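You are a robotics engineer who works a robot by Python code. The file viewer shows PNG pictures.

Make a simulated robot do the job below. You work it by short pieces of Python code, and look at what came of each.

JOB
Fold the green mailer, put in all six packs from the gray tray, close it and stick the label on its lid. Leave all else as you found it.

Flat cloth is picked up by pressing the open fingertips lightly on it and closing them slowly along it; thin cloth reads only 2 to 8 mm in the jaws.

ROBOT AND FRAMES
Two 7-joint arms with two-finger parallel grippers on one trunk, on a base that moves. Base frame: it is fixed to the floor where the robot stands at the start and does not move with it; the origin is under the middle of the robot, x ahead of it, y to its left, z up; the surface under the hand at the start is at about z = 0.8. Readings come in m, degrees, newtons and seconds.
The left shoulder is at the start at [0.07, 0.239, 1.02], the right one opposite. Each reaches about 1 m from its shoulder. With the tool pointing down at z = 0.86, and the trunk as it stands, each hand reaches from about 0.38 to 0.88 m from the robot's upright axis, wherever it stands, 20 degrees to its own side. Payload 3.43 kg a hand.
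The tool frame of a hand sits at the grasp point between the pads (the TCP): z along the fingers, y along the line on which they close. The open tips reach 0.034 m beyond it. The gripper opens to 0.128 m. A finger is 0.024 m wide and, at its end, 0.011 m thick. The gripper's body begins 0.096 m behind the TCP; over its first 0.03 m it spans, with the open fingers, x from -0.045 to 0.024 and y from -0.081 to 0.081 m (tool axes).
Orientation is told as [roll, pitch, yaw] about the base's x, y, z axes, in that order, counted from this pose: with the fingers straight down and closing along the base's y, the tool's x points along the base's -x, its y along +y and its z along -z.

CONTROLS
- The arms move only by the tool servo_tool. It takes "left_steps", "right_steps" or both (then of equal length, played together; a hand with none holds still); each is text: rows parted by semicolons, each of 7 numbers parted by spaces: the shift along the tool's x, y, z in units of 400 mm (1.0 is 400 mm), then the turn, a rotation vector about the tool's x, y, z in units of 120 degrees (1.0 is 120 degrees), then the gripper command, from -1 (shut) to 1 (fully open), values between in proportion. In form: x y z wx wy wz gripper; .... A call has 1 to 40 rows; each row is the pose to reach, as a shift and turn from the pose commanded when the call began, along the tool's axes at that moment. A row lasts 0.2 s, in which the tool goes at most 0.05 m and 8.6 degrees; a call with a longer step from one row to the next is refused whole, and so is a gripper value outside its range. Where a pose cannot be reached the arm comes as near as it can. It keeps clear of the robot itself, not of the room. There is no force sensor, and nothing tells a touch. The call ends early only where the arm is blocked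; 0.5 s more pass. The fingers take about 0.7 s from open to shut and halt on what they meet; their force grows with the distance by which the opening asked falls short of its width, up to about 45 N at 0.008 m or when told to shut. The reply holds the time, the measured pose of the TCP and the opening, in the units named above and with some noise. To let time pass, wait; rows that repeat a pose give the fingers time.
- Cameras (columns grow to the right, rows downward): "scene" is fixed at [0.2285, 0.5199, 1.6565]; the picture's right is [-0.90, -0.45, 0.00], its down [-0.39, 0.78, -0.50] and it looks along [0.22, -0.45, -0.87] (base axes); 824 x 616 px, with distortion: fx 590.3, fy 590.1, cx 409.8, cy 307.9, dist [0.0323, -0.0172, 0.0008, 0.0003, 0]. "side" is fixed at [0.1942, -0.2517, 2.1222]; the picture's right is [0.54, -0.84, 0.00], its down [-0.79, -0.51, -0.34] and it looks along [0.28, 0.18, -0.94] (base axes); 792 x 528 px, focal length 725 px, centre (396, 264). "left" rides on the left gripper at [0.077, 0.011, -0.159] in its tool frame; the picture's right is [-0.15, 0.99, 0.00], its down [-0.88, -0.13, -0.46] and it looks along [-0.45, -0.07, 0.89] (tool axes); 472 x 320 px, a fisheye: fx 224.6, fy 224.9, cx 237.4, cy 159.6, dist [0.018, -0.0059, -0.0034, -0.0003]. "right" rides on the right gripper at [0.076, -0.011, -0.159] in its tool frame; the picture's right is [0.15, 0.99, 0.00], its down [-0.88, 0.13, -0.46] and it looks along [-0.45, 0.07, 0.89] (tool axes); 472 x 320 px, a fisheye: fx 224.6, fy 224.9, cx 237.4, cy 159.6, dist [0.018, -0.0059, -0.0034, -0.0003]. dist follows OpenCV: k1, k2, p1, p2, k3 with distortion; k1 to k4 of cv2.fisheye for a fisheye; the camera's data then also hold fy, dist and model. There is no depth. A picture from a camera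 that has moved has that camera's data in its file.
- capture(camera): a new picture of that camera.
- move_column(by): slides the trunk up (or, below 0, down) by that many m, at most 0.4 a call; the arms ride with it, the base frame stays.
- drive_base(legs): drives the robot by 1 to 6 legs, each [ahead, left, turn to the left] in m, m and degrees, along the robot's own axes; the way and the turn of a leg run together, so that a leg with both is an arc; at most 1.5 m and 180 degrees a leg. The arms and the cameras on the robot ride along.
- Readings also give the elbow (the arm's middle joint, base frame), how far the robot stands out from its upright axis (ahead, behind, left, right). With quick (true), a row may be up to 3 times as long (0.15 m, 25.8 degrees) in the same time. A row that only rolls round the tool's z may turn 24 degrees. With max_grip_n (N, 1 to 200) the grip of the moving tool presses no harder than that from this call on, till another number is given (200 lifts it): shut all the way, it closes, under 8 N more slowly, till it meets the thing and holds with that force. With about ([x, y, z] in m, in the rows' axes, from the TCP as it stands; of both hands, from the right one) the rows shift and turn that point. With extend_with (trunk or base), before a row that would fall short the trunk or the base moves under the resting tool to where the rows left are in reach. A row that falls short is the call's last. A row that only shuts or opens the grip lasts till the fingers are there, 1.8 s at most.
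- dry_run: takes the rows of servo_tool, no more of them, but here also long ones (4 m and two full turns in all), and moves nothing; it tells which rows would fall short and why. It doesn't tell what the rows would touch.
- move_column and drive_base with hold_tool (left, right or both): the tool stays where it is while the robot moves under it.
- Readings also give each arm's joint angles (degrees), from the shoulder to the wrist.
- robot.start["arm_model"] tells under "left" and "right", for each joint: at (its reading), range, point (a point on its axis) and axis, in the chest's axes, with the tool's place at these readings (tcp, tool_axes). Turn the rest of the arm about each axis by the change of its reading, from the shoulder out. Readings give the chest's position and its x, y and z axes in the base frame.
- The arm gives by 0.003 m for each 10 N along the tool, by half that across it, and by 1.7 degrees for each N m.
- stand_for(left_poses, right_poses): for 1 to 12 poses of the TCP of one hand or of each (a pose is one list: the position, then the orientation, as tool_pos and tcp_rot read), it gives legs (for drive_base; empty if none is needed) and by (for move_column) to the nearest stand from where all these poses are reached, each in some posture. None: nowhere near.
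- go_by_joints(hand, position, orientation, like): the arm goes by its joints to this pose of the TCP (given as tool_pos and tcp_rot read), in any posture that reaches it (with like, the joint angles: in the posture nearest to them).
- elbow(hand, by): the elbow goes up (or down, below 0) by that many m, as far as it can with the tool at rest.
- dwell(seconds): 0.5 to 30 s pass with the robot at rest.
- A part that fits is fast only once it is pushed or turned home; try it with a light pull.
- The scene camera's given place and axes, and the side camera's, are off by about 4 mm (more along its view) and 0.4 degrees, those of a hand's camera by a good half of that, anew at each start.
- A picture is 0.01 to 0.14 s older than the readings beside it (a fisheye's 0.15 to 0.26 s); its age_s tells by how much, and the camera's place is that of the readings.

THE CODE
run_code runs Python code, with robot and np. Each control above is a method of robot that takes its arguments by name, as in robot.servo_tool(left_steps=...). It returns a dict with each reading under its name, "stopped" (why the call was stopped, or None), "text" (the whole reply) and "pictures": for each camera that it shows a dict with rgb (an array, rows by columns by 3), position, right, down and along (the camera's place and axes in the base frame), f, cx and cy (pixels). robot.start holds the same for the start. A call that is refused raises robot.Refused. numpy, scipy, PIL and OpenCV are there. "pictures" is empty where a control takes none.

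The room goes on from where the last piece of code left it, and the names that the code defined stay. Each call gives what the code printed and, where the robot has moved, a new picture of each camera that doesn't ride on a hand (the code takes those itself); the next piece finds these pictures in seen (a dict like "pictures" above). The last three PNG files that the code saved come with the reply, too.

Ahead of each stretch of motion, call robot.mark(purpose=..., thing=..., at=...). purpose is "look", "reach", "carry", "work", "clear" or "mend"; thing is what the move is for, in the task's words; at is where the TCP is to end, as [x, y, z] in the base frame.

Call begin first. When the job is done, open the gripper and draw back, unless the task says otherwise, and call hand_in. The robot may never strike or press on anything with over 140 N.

Request:
begin()

```text
The code runs in /workdir/runs/start0.
t: 0.0
left_tool_pos: [0.5495, 0.4594, 1.0085]
left_tcp_rot: [-0.2, 0.0, 0.0]
left_grip_width: 0.128
left_joint angles: [109.0, 62.8, -80.4, 94.6, 101.6, -115.3, 35.2]
left_elbow: [0.2788, 0.6049, 1.0961]
right_tool_pos: [0.7113, -0.0563, 0.9604]
right_tcp_rot: [-0.1, 0.1, 0.0]
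right_grip_width: 0.1281
right_joint angles: [100.4, 11.8, -78.5, 63.6, -86.9, 106.5, -126.7]
right_elbow: [0.487, -0.2947, 1.1017]
trunk travel left (down, up): [-0.5, 0.44]
robot x, y, heading: [0.0014, -0.0029, -0.0]
stands out: [0.766, 0.299, 0.683, 0.375]
chest position: [0.0031, 0.0031, 1.0203]
chest axes: [[1.0, 0.0, -0.0044], [0.0, 1.0, -0.0016], [0.0044, 0.0016, 1.0]]
at 0 s; pictures: scene, side
```

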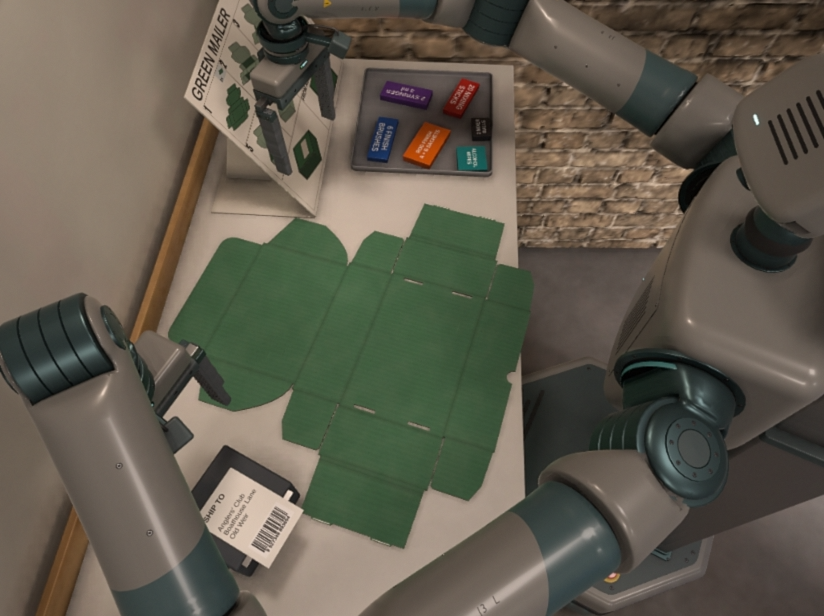

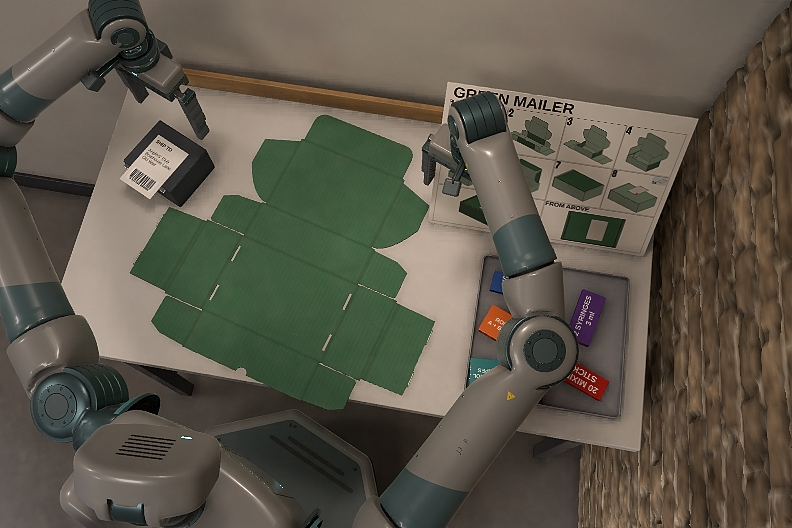

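```python
import cv2, json
from PIL import Image
print(robot.start.keys())
print(robot.start['arm_model'])
P=robot.start['pictures']
for k,v in P.items(): print(k,{a:(b if a!='rgb' else b.shape) for a,b in v.items()})
def save(img,name,scale=1,box=None):
    if box is not None:
        img=img[box[1]:box[3],box[0]:box[2]]
    img=cv2.resize(np.ascontiguousarray(img),None,fx=scale,fy=scale,interpolation=cv2.INTER_CUBIC)
    Image.fromarray(img).save(name)
L=robot.capture(camera='left'); R=robot.capture(camera='right')
print(L['text'])
for c,n in((L,'left'),(R,'right')):
    v=c['pictures'][n]; print({a:(b if a!='rgb' else b.shape) for a,b in v.items()})
save(L['pictures']['left']['rgb'],'l.png',2)
save(R['pictures']['right']['rgb'],'r.png',2)
save(P['side']['rgb'],'s.png',4,(420,70,710,270))
```

```text
dict_keys(['stopped', 'text', 't', 'left_tool_pos', 'left_tcp_rot', 'left_grip_width', 'left_joint angles', 'left_elbow', 'right_tool_pos', 'right_tcp_rot', 'right_grip_width', 'right_joint angles', 'right_elbow', 'trunk travel left (down, up)', 'robot x, y, heading', 'stands out', 'chest position', 'chest axes', 'pictures', 'arm_model'])
{'left': {'at': [108.95, 62.76, -80.36, 94.62, 101.6, -115.32, 35.24], 'range': [[-66.0, 170.0], [-23.0, 147.0], [-147.0, 147.0], [2.0, 144.0], [-164.0, 164.0], [-115.0, 115.0], [-172.0, 172.0]], 'point': [[0.0655, 0.1617, 0.0009], [0.0655, 0.2378, 0.001], [0.1211, 0.352, 0.0206], [0.2759, 0.6039, 0.0807], [0.3712, 0.5754, 0.1333], [0.5395, 0.4559, 0.2322], [0.5399, 0.456, 0.1772]], 'axis': [[0.0, -1.0, -0.0016], [-0.3289, -0.0015, 0.9444], [-0.4322, -0.8889, -0.152], [0.4649, -0.0752, -0.8821], [-0.7354, 0.522, -0.4321], [-0.5765, -0.8171, -0.0061], [-0.0076, -0.0021, 1.0]], 'slides': [False, False, False, False, False, False, False], 'tcp':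 [0.5413, 0.4564, -0.0038], 'tool_axes': [[-1.0, -0.0005, -0.0076], [-0.0006, 1.0, 0.0021], [0.0076, 0.0021, -1.0]]}, 'right': {'at': [100.36, 11.8, -78.46, 63.56, -86.93, 106.53, -126.74], 'range': [[-66.0, 170.0], [-23.0, 147.0], [-147.0, 147.0], [2.0, 144.0], [-164.0, 164.0], [-115.0, 115.0], [-172.0, 172.0]], 'point': [[0.0655, -0.1649, 0.0004], [0.0655, -0.2411, 0.0003], [0.1892, -0.2674, 0.0234], [0.4829, -0.2975, 0.085], [0.5703, -0.2348, 0.1182], [0.7012, -0.0591, 0.1847], [0.7016, -0.059, 0.1297]], 'axis': [[0.0, -1.0, -0.0016], [0.1842, 0.0016, -0.9829], [0.9621, -0.2047, 0.1799], [-0.2206, -0.1974, 0.9552], [0.5717, 0.7672, 0.2906], [-0.8009, 0.5988, -0.0052], [0.008, 0.002, -1.0]], 'slides': [False, False, False, False, False, False, False], 'tcp': [0.703, -0.0587, -0.0513], 'tool_axes': [[-1.0, 0.0007, -0.008], [0.0007, 1.0, 0.002], [0.008, 0.002, -1.0]]}}
scene {'position': array([0.2285, 0.5199, 1.6565]), 'right': array([-0.8953, -0.4455,  0.    ]), 'down': array([-0.3865,  0.7765, -0.4976]), 'along': array([ 0.2217, -0.4455, -0.8674]), 'f': 590.3, 'cx': 409.8, 'cy': 307.9, 'fy': 590.1, 'dist': array([ 0.0323, -0.0172,  0.0008,  0.0003,  0.    ]), 'model': 'radial', 'age_s': 0.048, 'rgb': (616, 824, 3)}
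right {'position': array([ 0.6352, -0.0672,  1.1216]), 'right': array([-0.1464,  0.9892, -0.0015]), 'down': array([0.8805, 0.131 , 0.4556]), 'along': array([ 0.4509,  0.0653, -0.8902]), 'f': 224.6, 'cx': 237.4, 'cy': 159.6, 'fy': 224.9, 'dist': array([ 0.018 , -0.0059, -0.0034, -0.0003]), 'model': 'fisheye', 'age_s': 0.205, 'rgb': (320, 472, 3)}
left {'position': array([0.474 , 0.4713, 1.1702]), 'right': array([ 1.444e-01,  9.895e-01, -5.000e-04]), 'down': array([ 0.8812, -0.1283,  0.4551]), 'along': array([ 0.4503, -0.0662, -0.8905]), 'f': 224.6, 'cx': 237.4, 'cy': 159.6, 'fy': 224.9, 'dist': array([ 0.018 , -0.0059, -0.0034, -0.0003]), 'model': 'fisheye', 'age_s': 0.216, 'rgb': (320, 472, 3)}
side {'position': array([ 0.1942, -0.2517,  2.1222]), 'right': array([ 0.5398, -0.8418,  0.    ]), 'down': array([-0.7926, -0.5083, -0.3367]), 'along': array([ 0.2834,  0.1817, -0.9416]), 'f': 725.3, 'cx': 396.0, 'cy': 264.0, 'age_s': 0.108, 'rgb': (528, 792, 3)}
taken
{'position': array([0.474 , 0.4713, 1.1702]), 'right': array([ 1.444e-01,  9.895e-01, -5.000e-04]), 'down': array([ 0.8812, -0.1283,  0.4551]), 'along': array([ 0.4503, -0.0662, -0.8905]), 'f': 224.6, 'cx': 237.4, 'cy': 159.6, 'fy': 224.9, 'dist': array([ 0.018 , -0.0059, -0.0034, -0.0003]), 'model': 'fisheye', 'age_s': 0.216, 'rgb': (320, 472, 3)}
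{'position': array([ 0.6352, -0.0672,  1.1216]), 'right': array([-0.1464,  0.9892, -0.0015]), 'down': array([0.8805, 0.131 , 0.4556]), 'along': array([ 0.4509,  0.0653, -0.8902]), 'f': 224.6, 'cx': 237.4, 'cy': 159.6, 'fy': 224.9, 'dist': array([ 0.018 , -0.0059, -0.0034, -0.0003]), 'model': 'fisheye', 'age_s': 0.205, 'rgb': (320, 472, 3)}
at 0 s; pictures: l.png, r.png, s.png
```

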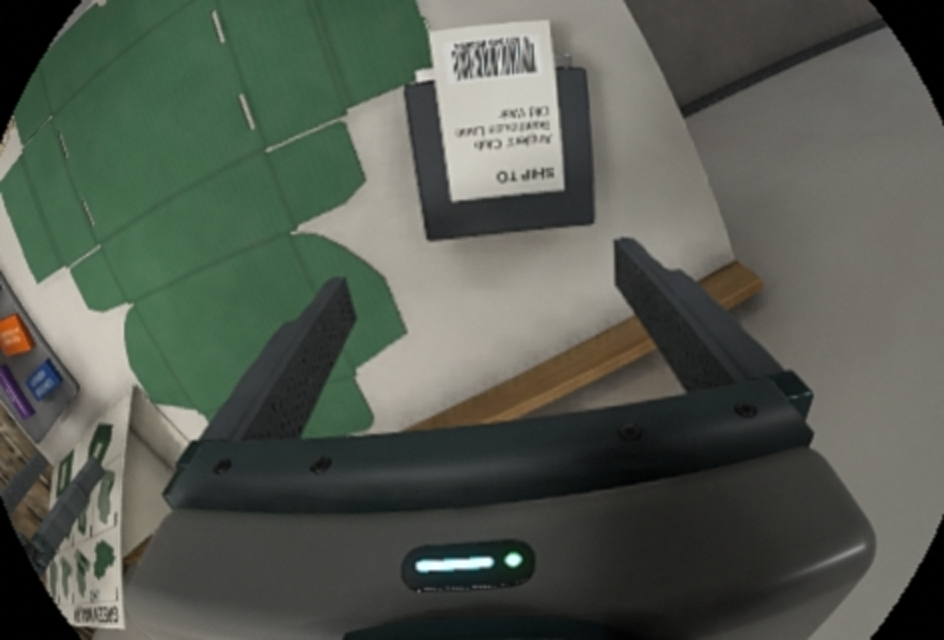

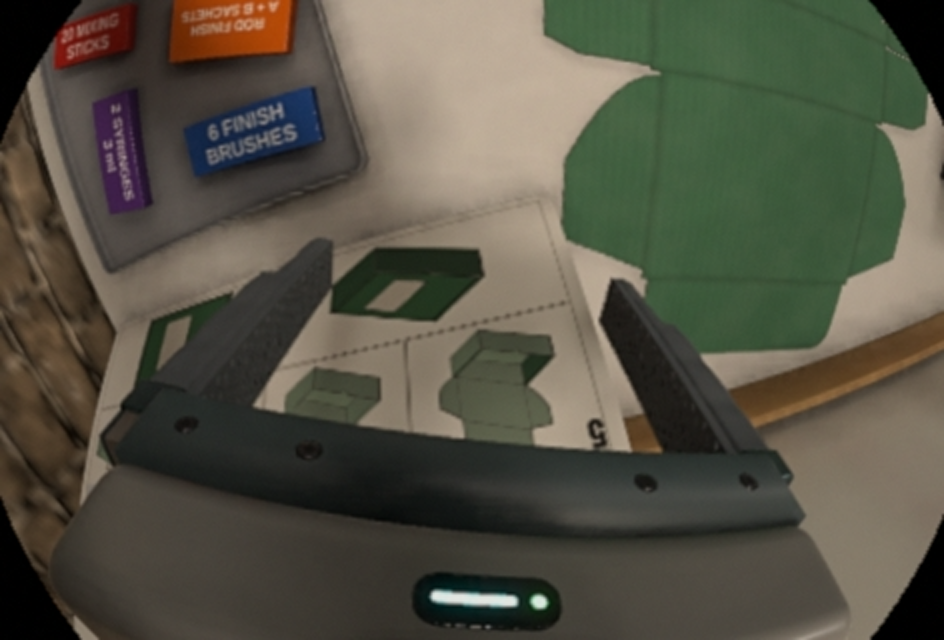

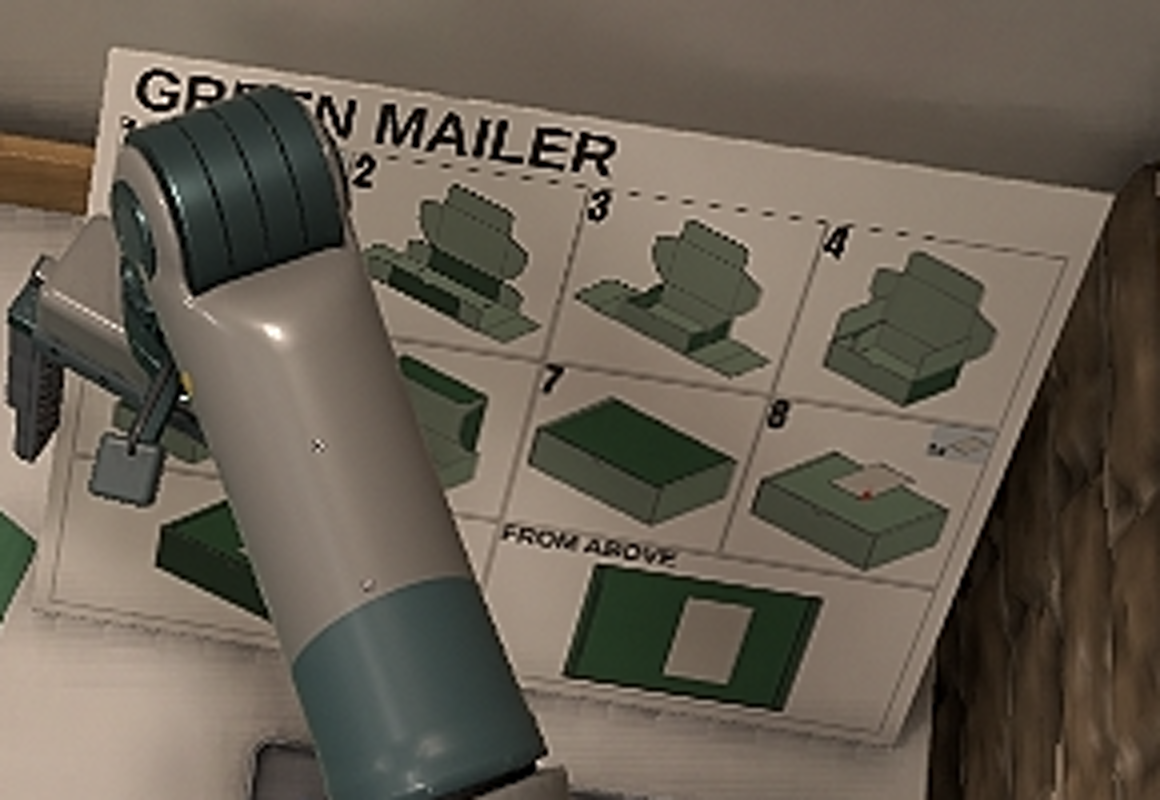

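```python
def proj(cam,pts):
    pts=np.atleast_2d(np.array(pts,float))
    d=pts-np.array(cam['position'])
    X=d@np.array(cam['right']);Y=d@np.array(cam['down']);Z=d@np.array(cam['along'])
    m=cam.get('model');fx=cam['f'];fy=cam.get('fy',fx)
    if m=='fisheye':
        r=np.hypot(X,Y);th=np.arctan2(r,Z);k=cam['dist']
        td=th*(1+k[0]*th**2+k[1]*th**4+k[2]*th**6+k[3]*th**8)
        s=td/np.maximum(r,1e-9);x=X*s;y=Y*s
    else:
        x=X/Z;y=Y/Z
        if m=='radial':
            k1,k2,p1,p2,k3=cam['dist'];r2=x*x+y*y;c=1+k1*r2+k2*r2**2+k3*r2**3
            x,y=x*c+2*p1*x*y+p2*(r2+2*x*x),y*c+p1*(r2+2*y*y)+2*p2*x*y
    return np.stack([x*fx+cam['cx'],y*fy+cam['cy']],-1)
def ray(cam,uv):
    uv=np.array(uv,float);m=cam.get('model');fx=cam['f'];fy=cam.get('fy',fx)
    K=np.array([[fx,0,cam['cx']],[0,fy,cam['cy']],[0,0,1.]])
    x=(uv[0]-cam['cx'])/fx;y=(uv[1]-cam['cy'])/fy
    if m=='fisheye':
        td=np.hypot(x,y);th=td;k=cam['dist']
        for _ in range(20): th=td/(1+k[0]*th**2+k[1]*th**4+k[2]*th**6+k[3]*th**8)
        v=np.array([x/max(td,1e-9)*np.sin(th),y/max(td,1e-9)*np.sin(th),np.cos(th)])
    else:
        if m=='radial':
            x,y=cv2.undistortPoints(uv.reshape(1,1,2),K,np.array(cam['dist']))[0,0]
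        v=np.array([x,y,1.])
    d=v[0]*np.array(cam['right'])+v[1]*np.array(cam['down'])+v[2]*np.array(cam['along'])
    return np.array(cam['position']),d/np.linalg.norm(d)
def onz(cam,uv,z):
    o,d=ray(cam,uv);return o+d*(z-o[2])/d[2]
def tri(*obs):
    A=np.zeros((3,3));b=np.zeros(3);rs=[]
    for cam,uv in obs:
        o,d=ray(cam,uv);M=np.eye(3)-np.outer(d,d);A+=M;b+=M@o;rs.append((o,M))
    p=np.linalg.solve(A,b);return p,[round(float(np.linalg.norm(M@(p-o))),4) for o,M in rs]
np.set_printoptions(precision=4,suppress=True,linewidth=160)
S0=P['scene'];D0=P['side']
pairs={'slotR1':((414,282),(347,301)),'slotR2':((461,295),(328,343)),'slotL1':((365,409),(236,254)),'slotL2':((418,426),(214,293)),
'cornerL_a':((405,547),(130,273)),'cornerL_b':((302,511),(169,207)),'cornerR_a':((425,204),(434,320)),'cornerR_b':((503,223),(402,396)),'notch':((511,378),(241,372))}
for k,(a,b) in pairs.items(): print(k,tri((S0,a),(D0,b)))
save(S0['rgb'],'a.png',3,(150,180,560,580))
save(D0['rgb'],'b.png',3,(100,90,460,430))
```

```text
slotR1 (array([0.4683, 0.0378, 0.8128]), [0.0078, 0.0078])
slotR2 (array([0.3852, 0.0235, 0.8086]), [0.0056, 0.0056])
slotL1 (array([0.4335, 0.2719, 0.8095]), [0.0061, 0.0061])
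slotL2 (array([0.3491, 0.2601, 0.8096]), [0.0049, 0.0049])
cornerL_a (array([0.2925, 0.4179, 0.8138]), [0.0062, 0.0062])
cornerL_b (array([0.44  , 0.4402, 0.8144]), [0.0067, 0.0067])
cornerR_a (array([ 0.5239, -0.12  ,  0.817 ]), [0.0079, 0.0079])
cornerR_b (array([ 0.3771, -0.1446,  0.8139]), [0.0044, 0.0044])
notch (array([0.2548, 0.1268, 0.8097]), [0.0056, 0.0056])
at 0 s; pictures: a.png, b.png
```

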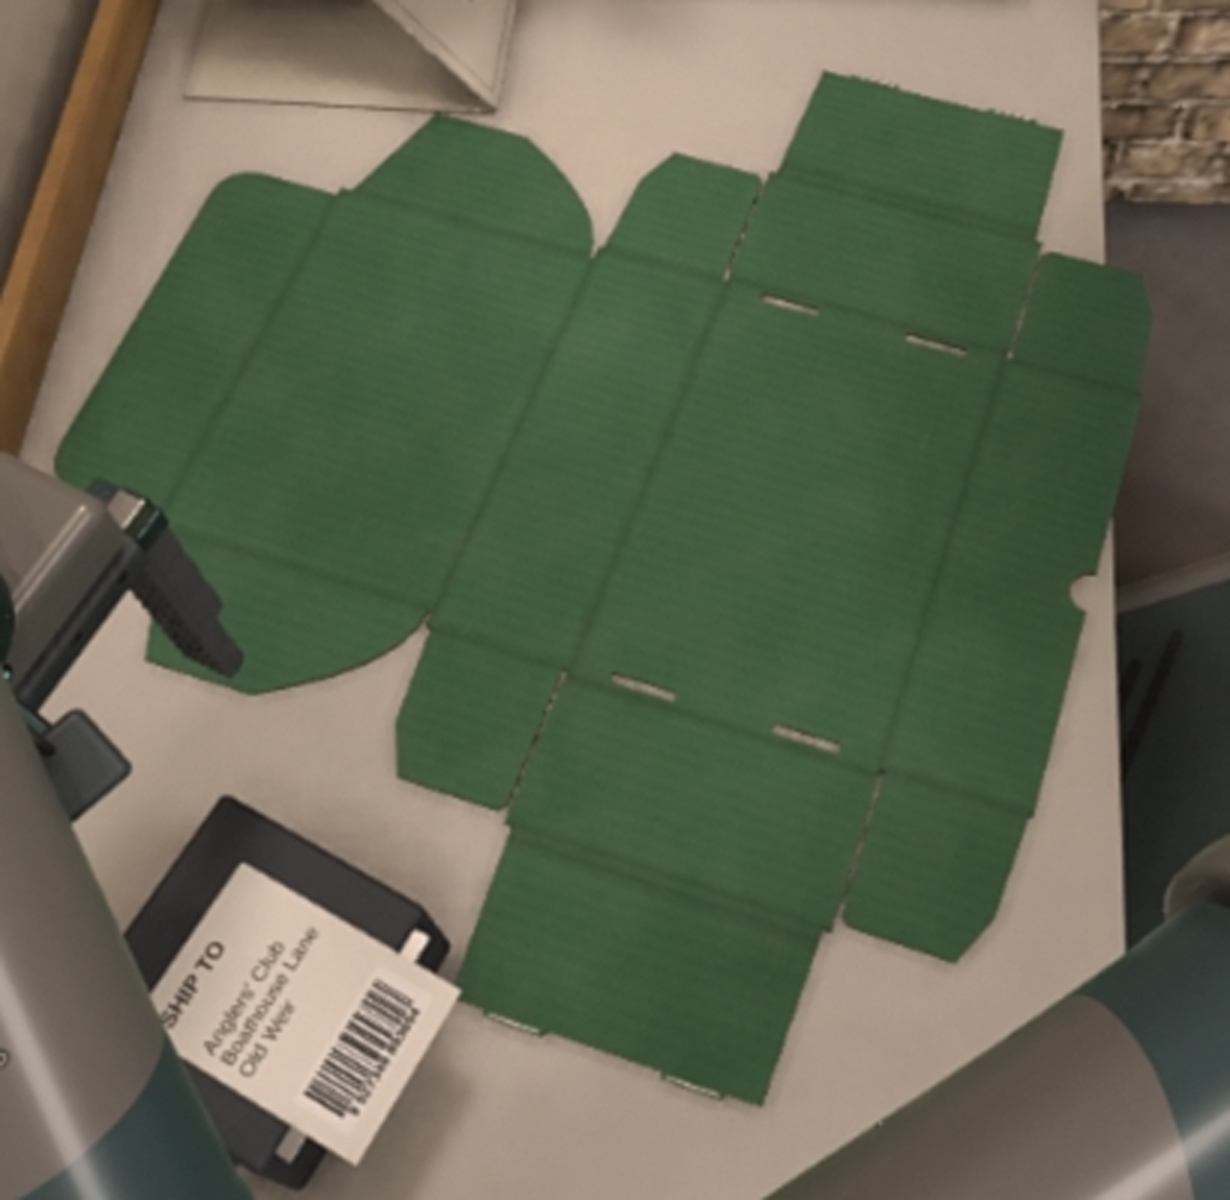

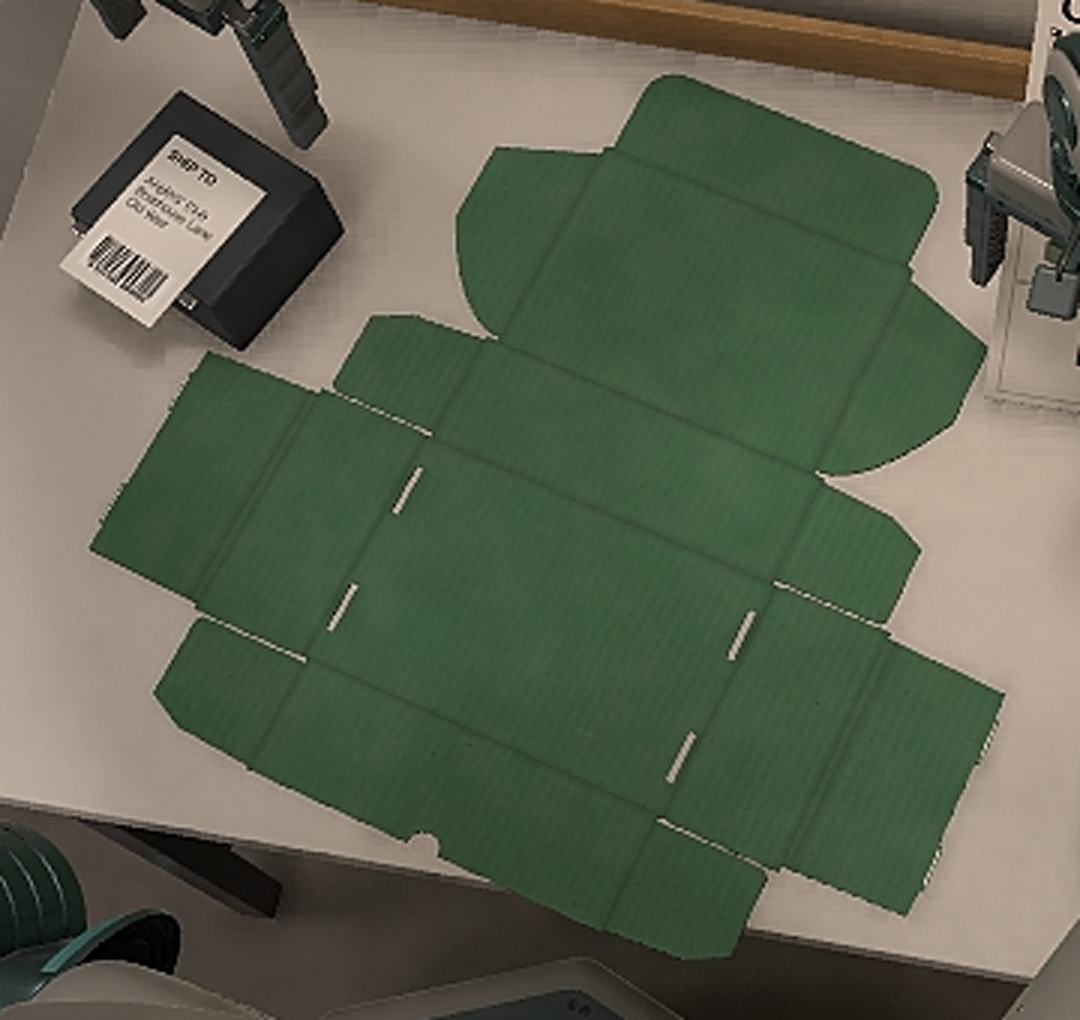

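```python
L0=L['pictures']['left'];R0=R['pictures']['right']
def topview(cam,z,x0=0.15,x1=0.95,y0=-0.5,y1=0.7,res=0.001,grid=True):
    xs=np.arange(x1,x0,-res);ys=np.arange(y1,y0,-res)
    X,Y=np.meshgrid(xs,ys,indexing='ij')
    uv=proj(cam,np.stack([X.ravel(),Y.ravel(),np.full(X.size,z)],-1)).reshape(X.shape+(2,)).astype(np.float32)
    im=cv2.remap(cam['rgb'],uv[...,0],uv[...,1],cv2.INTER_CUBIC)
    if grid:
        for x in np.arange(np.ceil(x0*10)/10,x1,0.1):
            r=int(round((x1-x)/res));im[r,::4]=(255,255,0);cv2.putText(im,'%.1f'%x,(2,r-2),0,0.4,(255,255,0))
        for y in np.arange(np.ceil(y0*10)/10,y1,0.1):
            c=int(round((y1-y)/res))
            if c<im.shape[1]: im[::4,c]=(255,255,0);cv2.putText(im,'%.1f'%y,(c+2,12),0,0.4,(255,255,0))
    return im
save(topview(S0,0.803),'a.png');save(topview(D0,0.803),'b.png')
save(np.vstack([topview(L0,0.803),topview(R0,0.803)]),'c.png')
```

```text
at 0 s; pictures: a.png, b.png, c.png
```

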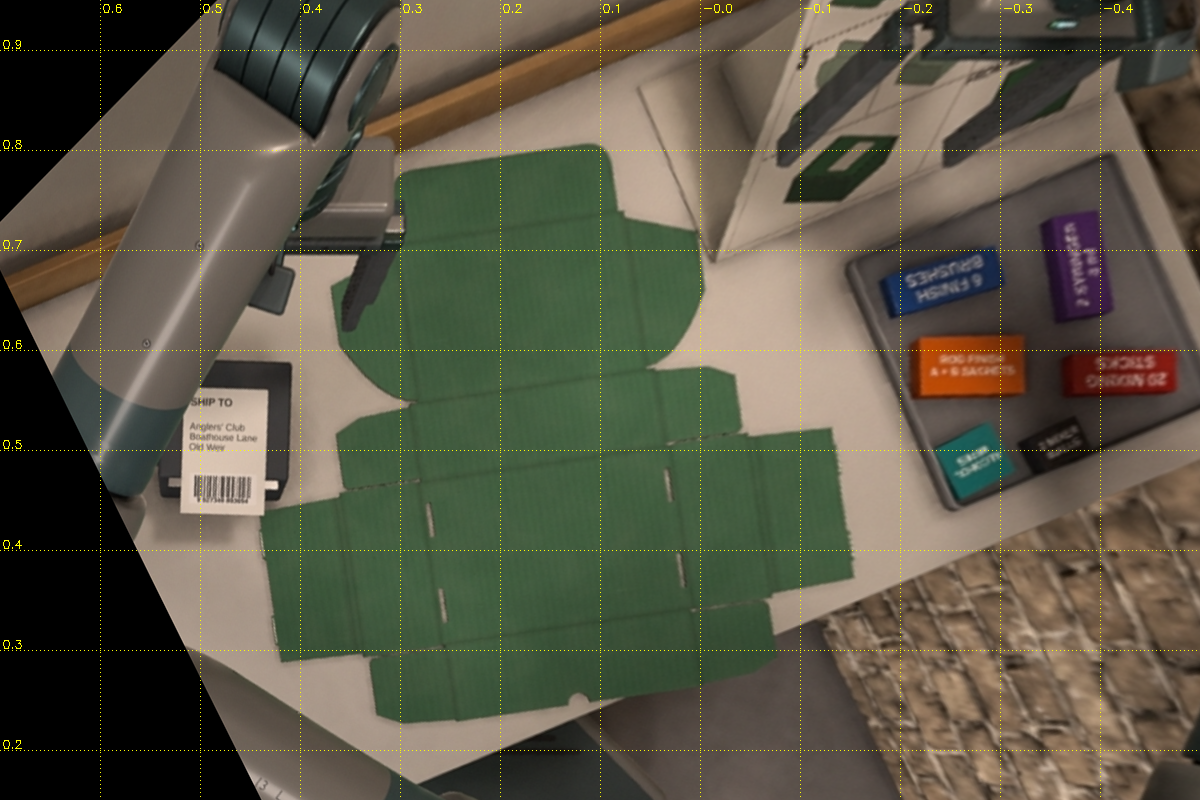

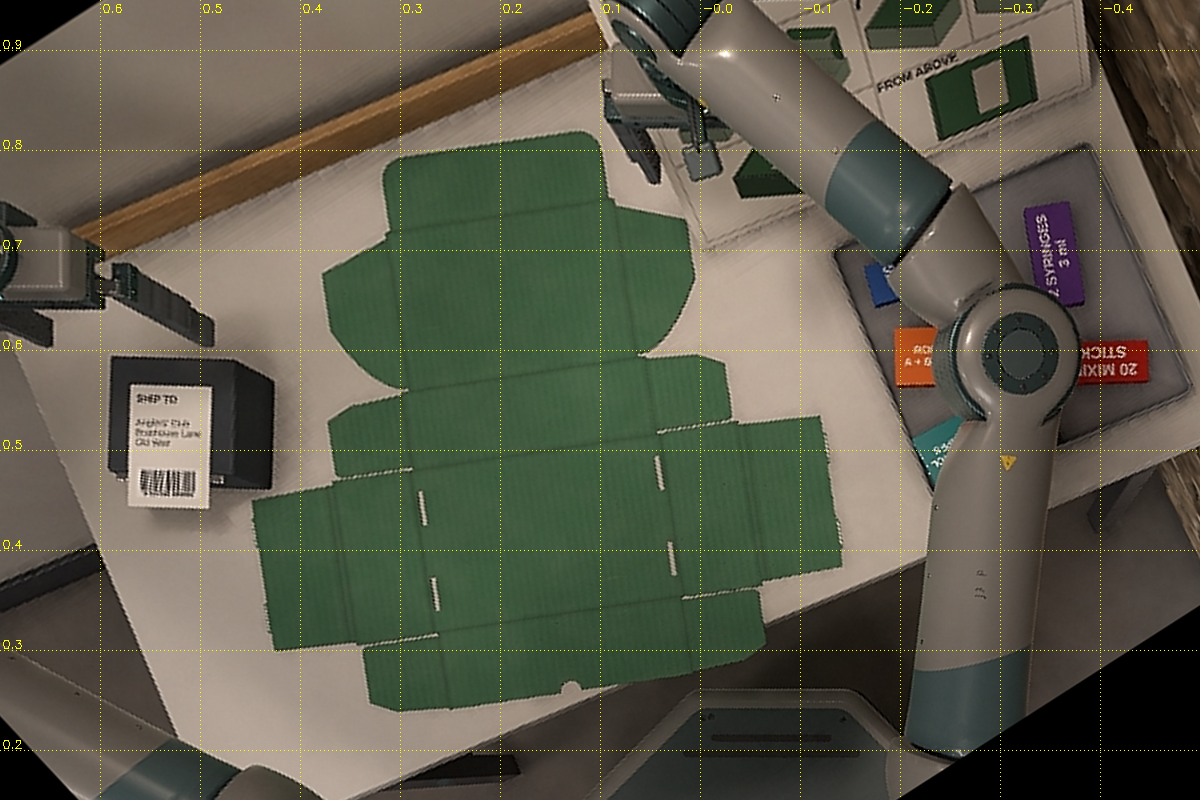

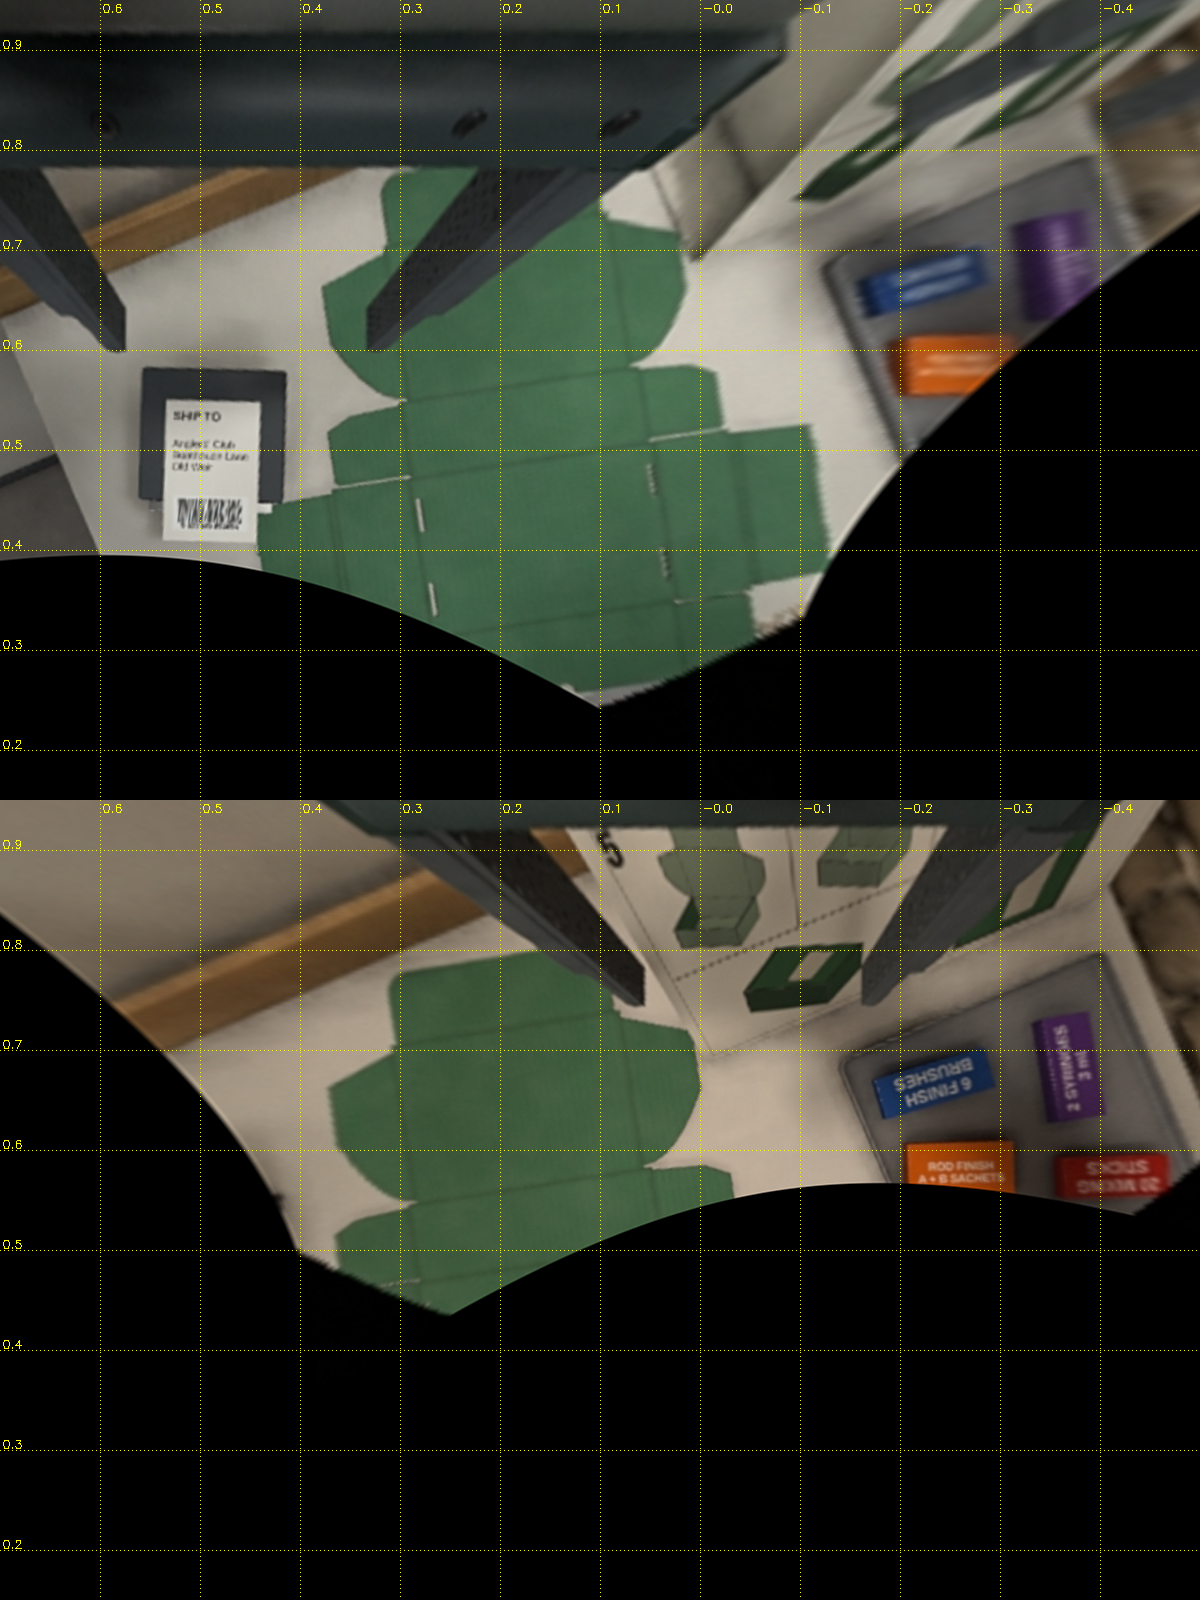

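```python
from scipy.spatial.transform import Rotation as Rot
from scipy.optimize import least_squares
R_0=np.diag([-1.,1,-1])
def rpy2R(rpy): return Rot.from_euler('xyz',rpy,degrees=True).as_matrix()@R_0
def R2rpy(Rm): return Rot.from_matrix(Rm@R_0.T).as_euler('xyz',degrees=True)
cams={'S':S0,'D':D0,'L':L0,'R':R0}
def green(im):
    f=im.astype(np.float32); g=(f[...,1]-f[...,0])/(f.sum(-1)/3+10)
    return f[...,0]
TV={k:topview(c,0.803,grid=False) for k,c in cams.items()}
feat={'sL1':(430,520),'sL2':(443,606),'sR1':(668,485),'sR2':(681,571),'cRf':(832,428),'cRn':(853,577),'cLn':(281,661),'lidL':(331,286),'lidR':(698,232),'lidRn':(624,212),'eL':(336,434),'eR':(735,375),'vL':(412,402),'vR':(648,368),'notch':(578,698),'feL':(376,715),'tuckR':(605,148),'jL':(342,492),'jR':(745,434),'jRn':(770,598)}
valid={'D':set(feat),'L':{'sL1','sL2','sR1','sR2','cRf','lidL','lidR','eL','eR','vL','vR','jL','jR','jRn'},'R':{'lidL','lidR','lidRn','eL','eR','vL','vR'}}
obs=[]
def tv2w(p,z=0.803): return np.array([0.95-p[1]*0.001,0.7-p[0]*0.001,z])
for n,p in feat.items():
    obs.append((n,'S',proj(S0,tv2w(p))[0]))
    h=14 if n[0]!='s' else 22
    src='S'
    t=cv2.GaussianBlur(green(TV['S']),(0,0),1.2)[p[1]-h:p[1]+h+1,p[0]-h:p[0]+h+1]
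    for k in 'DLR':
        if n not in valid[k]: continue
        w=28
        im=cv2.GaussianBlur(green(TV[k]),(0,0),1.2)[p[1]-h-w:p[1]+h+w+1,p[0]-h-w:p[0]+h+w+1]
        r=cv2.matchTemplate(im,t,cv2.TM_CCOEFF_NORMED);_,mx,_,loc=cv2.minMaxLoc(r)
        x,y=loc
        if 0<x<2*w and 0<y<2*w:
            dx=0.5*(r[y,x-1]-r[y,x+1])/(r[y,x-1]-2*r[y,x]+r[y,x+1]);dy=0.5*(r[y-1,x]-r[y+1,x])/(r[y-1,x]-2*r[y,x]+r[y+1,x])
            q=(p[0]+x-w+dx,p[1]+y-w+dy)
            print(n,k,round(mx,2),np.round(np.array(q)-p,1))
            if mx>0.8: obs.append((n,k,proj(cams[k],tv2w(q))[0]))
def fingerpts(pos,Rm,w):
    out=[]
    for s in(1,-1):
        out.append(np.array([pos+Rm@np.array([x,s*(w/2+t),0.034]) for x,t in((-.012,0),(.012,0),(.012,.011),(-.012,.011))]))
    return out
def overlay(cam,polys,box,scale,color=(255,255,0),closed=True):
    im=cv2.resize(np.ascontiguousarray(cam['rgb'][box[1]:box[3],box[0]:box[2]]),None,fx=scale,fy=scale,interpolation=cv2.INTER_CUBIC)
    for pl in polys:
        uv=(proj(cam,pl)-np.array(box[:2])+0.5)*scale-0.5
        if len(uv)==1: cv2.circle(im,tuple(np.round(uv[0]).astype(int)),3,color,1)
        else: cv2.polylines(im,[np.round(uv*16).astype(np.int32)],closed,color,1,cv2.LINE_AA,4)
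    return im
st=robot.start
FL=fingerpts(np.array(st['left_tool_pos']),rpy2R(st['left_tcp_rot']),0.128);FR=fingerpts(np.array(st['right_tool_pos']),rpy2R(st['right_tcp_rot']),0.128)
a=overlay(S0,FL+FR,(240,70,360,190),5);b=overlay(S0,FL+FR,(150,330,270,450),5)
c=overlay(D0,FL+FR,(110,50,230,170),5);d=overlay(D0,FL+FR,(390,100,510,220),5)
save(np.vstack([np.hstack([a,b]),np.hstack([c,d])]),'a.png')
save(np.vstack([overlay(L0,FL+FR,(120,90,380,200),5),overlay(R0,FL+FR,(120,90,380,200),5)]),'b.png')
```

```text
sL1 D 0.96 [ -7.3 -11.6]
sL1 L 0.99 [-10.1  -5.1]
sL2 D 0.97 [ -7.  -11.5]
sL2 L 0.94 [-10.  -8.]
sR1 D 0.94 [ -8.8 -13.2]
sR1 L 0.93 [-17.7  -7.3]
sR2 D 0.96 [ -8.3 -10.5]
sR2 L 0.92 [-17.7  -7.8]
cRf D 0.99 [-11.  -11.9]
cRf L 0.99 [-21.9  -3.5]
cRn D 0.99 [-11.  -11.8]
cLn D 0.99 [ -6.1 -11.3]
lidL D 0.99 [ -8.4 -12.9]
lidL L 1.0 [-8.8  0.5]
lidL R 0.99 [-2.3  0.7]
lidR D 0.84 [-10.9 -12.4]
lidR L 0.93 [-17.3   0.8]
lidR R 0.8 [-8.3 -1.2]
lidRn D 0.99 [ -9.4 -11.8]
lidRn R 0.84 [-4.4  3.4]
eL D 0.99 [ -7.7 -12. ]
eL L 1.0 [-8.3 -2. ]
eL R 1.0 [-0.1  0.3]
eR D 0.99 [-10.3 -11.7]
eR L 0.99 [-18.6  -2.2]
eR R 1.0 [-3.9 -1.8]
vL D 0.96 [ -6.9 -12.1]
vL L 0.97 [-8.4 -2. ]
vL R 0.97 [2.1 0.2]
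vR D 0.97 [ -7.7 -11.7]
vR L 0.99 [-16.7  -1.7]
vR R 0.99 [-2.9 -0.8]
notch D 0.98 [ -7.  -12.3]
feL D 0.99 [ -6.1 -11.9]
tuckR D 0.98 [ -9.8 -11.3]
jL D 0.98 [ -7.  -11.6]
jL L 0.99 [-8.  -3.3]
jR D 0.98 [-10.  -12.1]
jR L 0.99 [-18.9  -3.5]
jRn D 0.99 [ -9.3 -11.9]
jRn L 0.99 [-19.2  -8.1]
at 0 s; pictures: a.png, b.png
```

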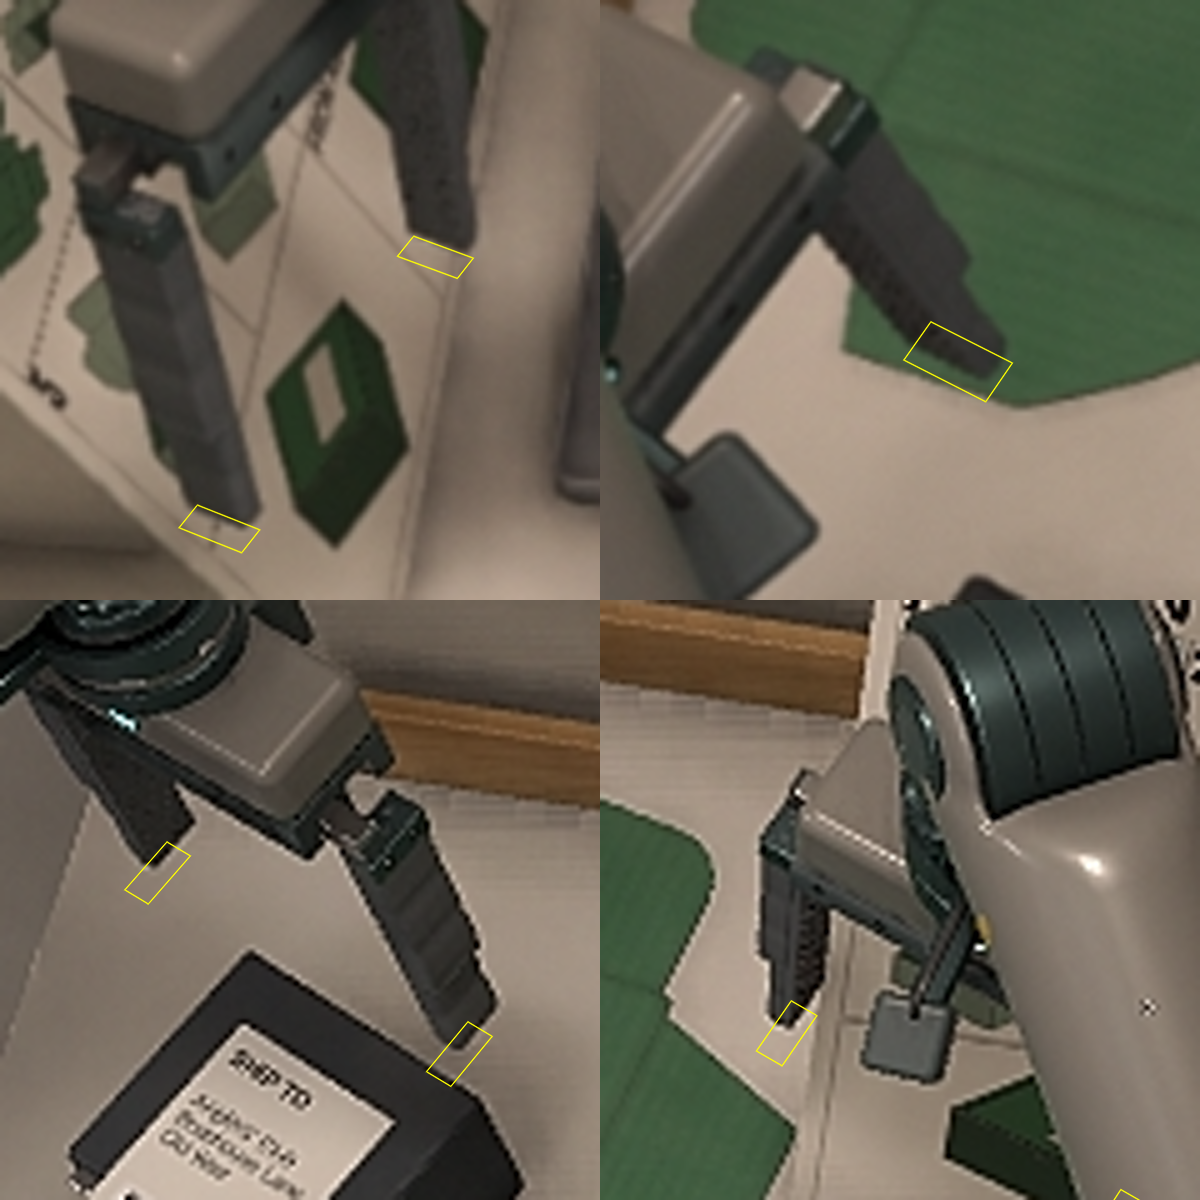

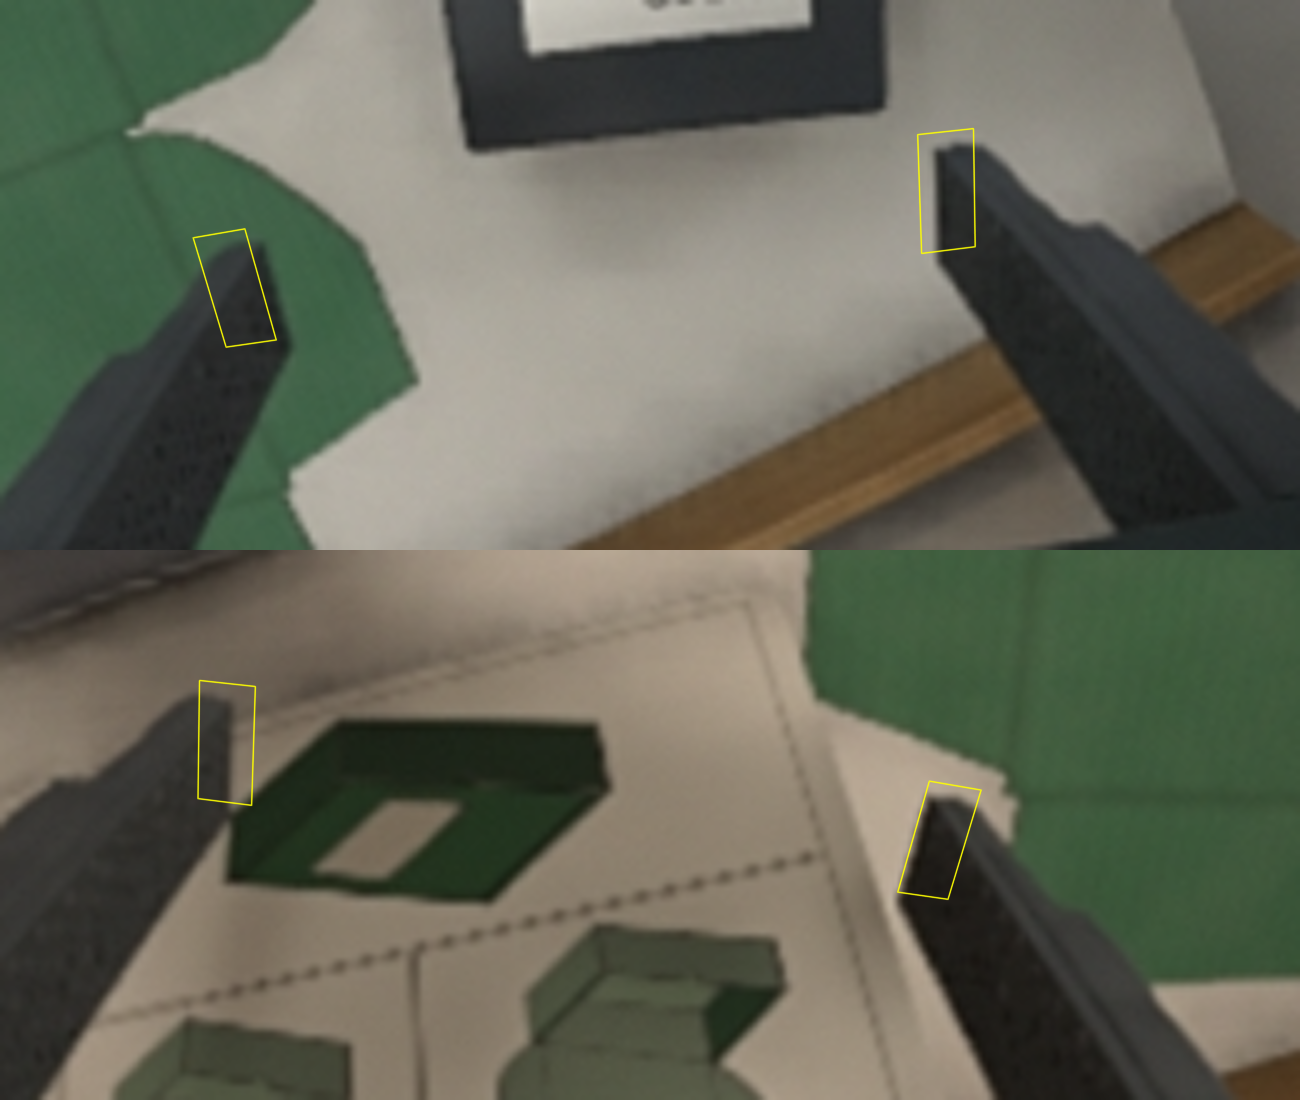

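```python
known=[]
def addk(k,p,shift): known.append((k,np.array(p),proj(cams[k],p)[0]+np.array(shift)/5))
addk('S',FR[0].mean(0),(3,-21));addk('S',FR[1].mean(0),(6,-22));addk('S',FL[1].mean(0),(3,-19))
addk('D',FL[1].mean(0),(10,-34));addk('D',FL[0].mean(0),(4,-34));addk('D',FR[0].mean(0),(7,-30))
addk('L',FL[1][:2].mean(0),(15.5,10.5));addk('L',FL[0][:2].mean(0),(18,11.5))
addk('R',FR[1][:2].mean(0),(-21,14));addk('R',FR[0][:2].mean(0),(2,13))
def adj(cam,p):
    c=dict(cam);B=np.stack([cam['right'],cam['down'],cam['along']],1)
    c['position']=np.array(cam['position'])+B@p[:3];B2=B@Rot.from_rotvec(p[3:]).as_matrix()
    c['right'],c['down'],c['along']=B2.T;return c
names=list(feat);K='SDLR'
def res(x):
    cs={k:adj(cams[k],x[6*i:6*i+6]) for i,k in enumerate(K)};z=x[24];pts=x[25:].reshape(-1,2);r=[]
    for n,k,uv in obs: r+=list((proj(cs[k],[*pts[names.index(n)],z])[0]-uv)/0.4)
    for k,p,uv in known: r+=list((proj(cs[k],p)[0]-uv)/(0.8 if k in'SD' else 1.2))
    for i,k in enumerate(K):
        s=1 if k in'SD' else .6
        r+=list(x[6*i:6*i+3]/(np.array([.004,.004,.006])*s))+list(x[6*i+3:6*i+6]/(np.radians(.4)*s))
    return np.array(r)
x0=np.r_[np.zeros(24),0.803,np.array([tv2w(feat[n])[:2] for n in names]).ravel()]
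sol=least_squares(res,x0,loss='soft_l1',x_scale=0.01);x=sol.x
CAL={k:x[6*i:6*i+6] for i,k in enumerate(K)}
for k in K: print(k,CAL[k][:3],np.degrees(CAL[k][3:]))
print('z',x[24],np.sqrt(np.mean(sol.fun**2)));cov=np.linalg.inv(sol.jac.T@sol.jac);print('sd z',np.sqrt(cov[24,24]),np.sqrt(np.diag(cov)[25:29]))
print(np.round(sol.fun[2*len(obs):2*len(obs)+20],1))
FP={n:x[25:].reshape(-1,2)[i] for i,n in enumerate(names)};print(FP)
ZB=x[24]
KEY={'scene':'S','side':'D','left':'L','right':'R'}
def cal(pic,name): return adj(pic,CAL[KEY[name]])
S=cal(S0,'scene');D=cal(D0,'side')
a=topview(S,ZB);b=topview(D,ZB)
save(((a.astype(int)+b)//2).astype(np.uint8),'a.png')
```

```text
S [ 0.0013 -0.0002  0.0046] [-0.3684 -0.2089 -0.102 ]
D [0.0014 0.0007 0.    ] [-0.4943 -0.1794 -0.0149]
L [-0.0019 -0.0008 -0.0038] [ 0.1367 -0.1098  0.0693]
R [ 0.0014 -0.002   0.0029] [ 0.0763 -0.1095  0.2212]
z 0.7977382139241587 0.6124532466758734
sd z 0.0014949039948113547 [0.0009 0.0008 0.001  0.0008]
[ 0.4 -0.6  0.1 -0.8 -0.6  0.3 -0.8 -0.   0.7 -0.1  0.2 -0.9  0.1 -0.4 -2.1 -0.4  1.8 -0.4 -0.4 -0.6]
{'sL1': array([0.43  , 0.2739]), 'sL2': array([0.3441, 0.2606]), 'sR1': array([0.4665, 0.0371]), 'sR2': array([0.3792, 0.0238]), 'cRf': array([ 0.5223, -0.1252]), 'cRn': array([ 0.3737, -0.1463]), 'cLn': array([0.2885, 0.4221]), 'lidL': array([0.664 , 0.3735]), 'lidR': array([0.7178, 0.0084]), 'lidRn': array([0.7369, 0.082 ]), 'eL': array([0.5157, 0.3681]), 'eR': array([ 0.5753, -0.0291]), 'vL': array([0.5478, 0.2912]), 'vR': array([0.582, 0.057]), 'notch': array([0.2525, 0.1257]), 'feL': array([0.2349, 0.3271]), 'tuckR': array([0.8011, 0.1009]), 'jL': array([0.4576, 0.3617]), 'jR': array([ 0.5163, -0.0391]), 'jRn': array([ 0.3527, -0.0646])}
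at 0 s; pictures: a.png
```

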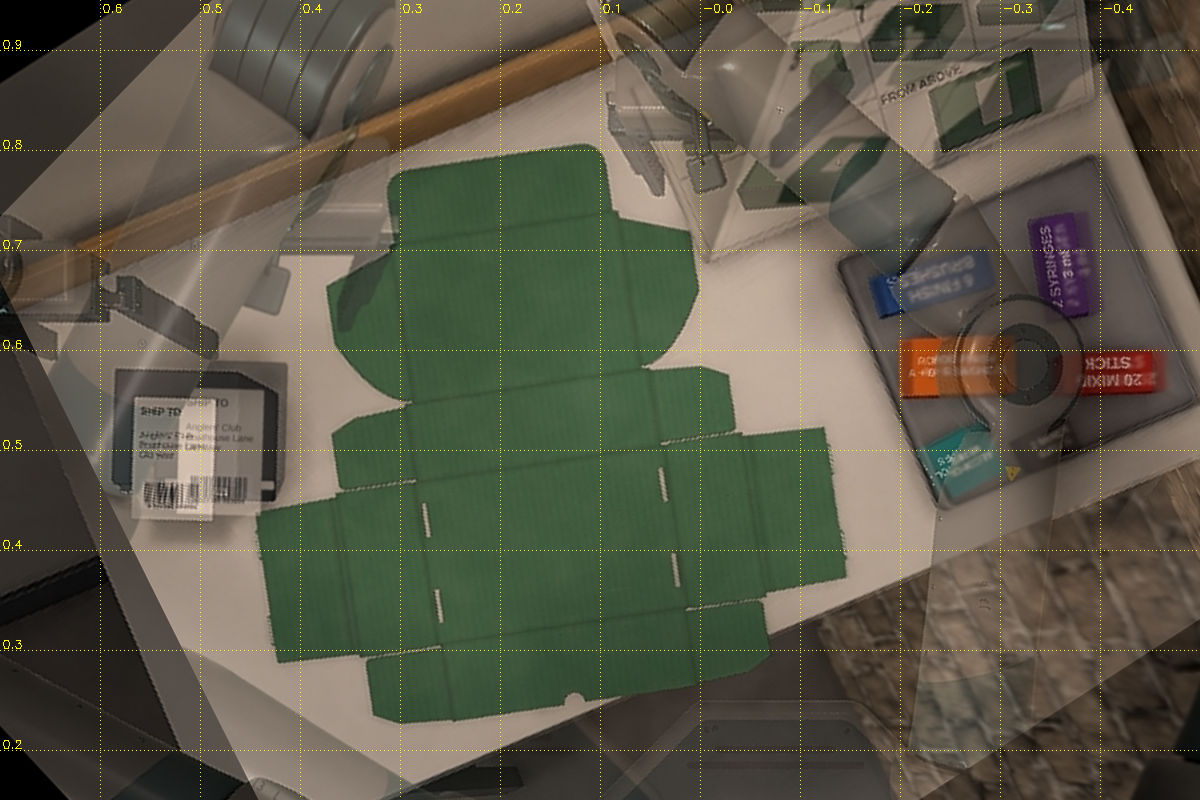

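```python
def frame(c,deg):
    a=np.radians(deg);T=np.eye(4);T[:3,:3]=Rot.from_euler('z',a).as_matrix();T[:3,3]=c;return T
B0=frame([0.405,0.1489,ZB],8.6)
def W(T,p): return np.asarray(p,float)@T[:3,:3].T+T[:3,3]
def Wi(T,p): return (np.asarray(p,float)-T[:3,3])@T[:3,:3]
def rect(cam,T,z,x0,x1,y0,y1,res=0.0005,step=0.02,gain=1.0,grid=True):
    xs=np.arange(x1,x0,-res);ys=np.arange(y1,y0,-res)
    X,Y=np.meshgrid(xs,ys,indexing='ij')
    uv=proj(cam,W(T,np.stack([X.ravel(),Y.ravel(),np.full(X.size,z)],-1))).reshape(X.shape+(2,)).astype(np.float32)
    im=cv2.remap(cam['rgb'],uv[...,0],uv[...,1],cv2.INTER_CUBIC)
    im=np.clip(im*float(gain),0,255).astype(np.uint8)
    if grid:
        for x in np.arange(np.ceil(x0/step)*step,x1,step):
            r=int(round((x1-x)/res))
            if r<im.shape[0]: im[r,::8]=(255,255,0);cv2.putText(im,'%d'%round(x*1000),(2,r-2),0,0.4,(255,255,0))
        for y in np.arange(np.ceil(y0/step)*step,y1,step):
            c=int(round((y1-y)/res))
            if c<im.shape[1]: im[::8,c]=(255,255,0);cv2.putText(im,'%d'%round(y*1000),(c+2,12),0,0.4,(255,255,0))
    return im
save(rect(S,B0,0,-0.18,0.42,-0.31,0.31,gain=1.6),'a.png')
save(rect(D,B0,0,-0.18,0.42,-0.31,0.31,gain=1.6),'b.png')
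```

```text
at 0 s; pictures: a.png, b.png
```

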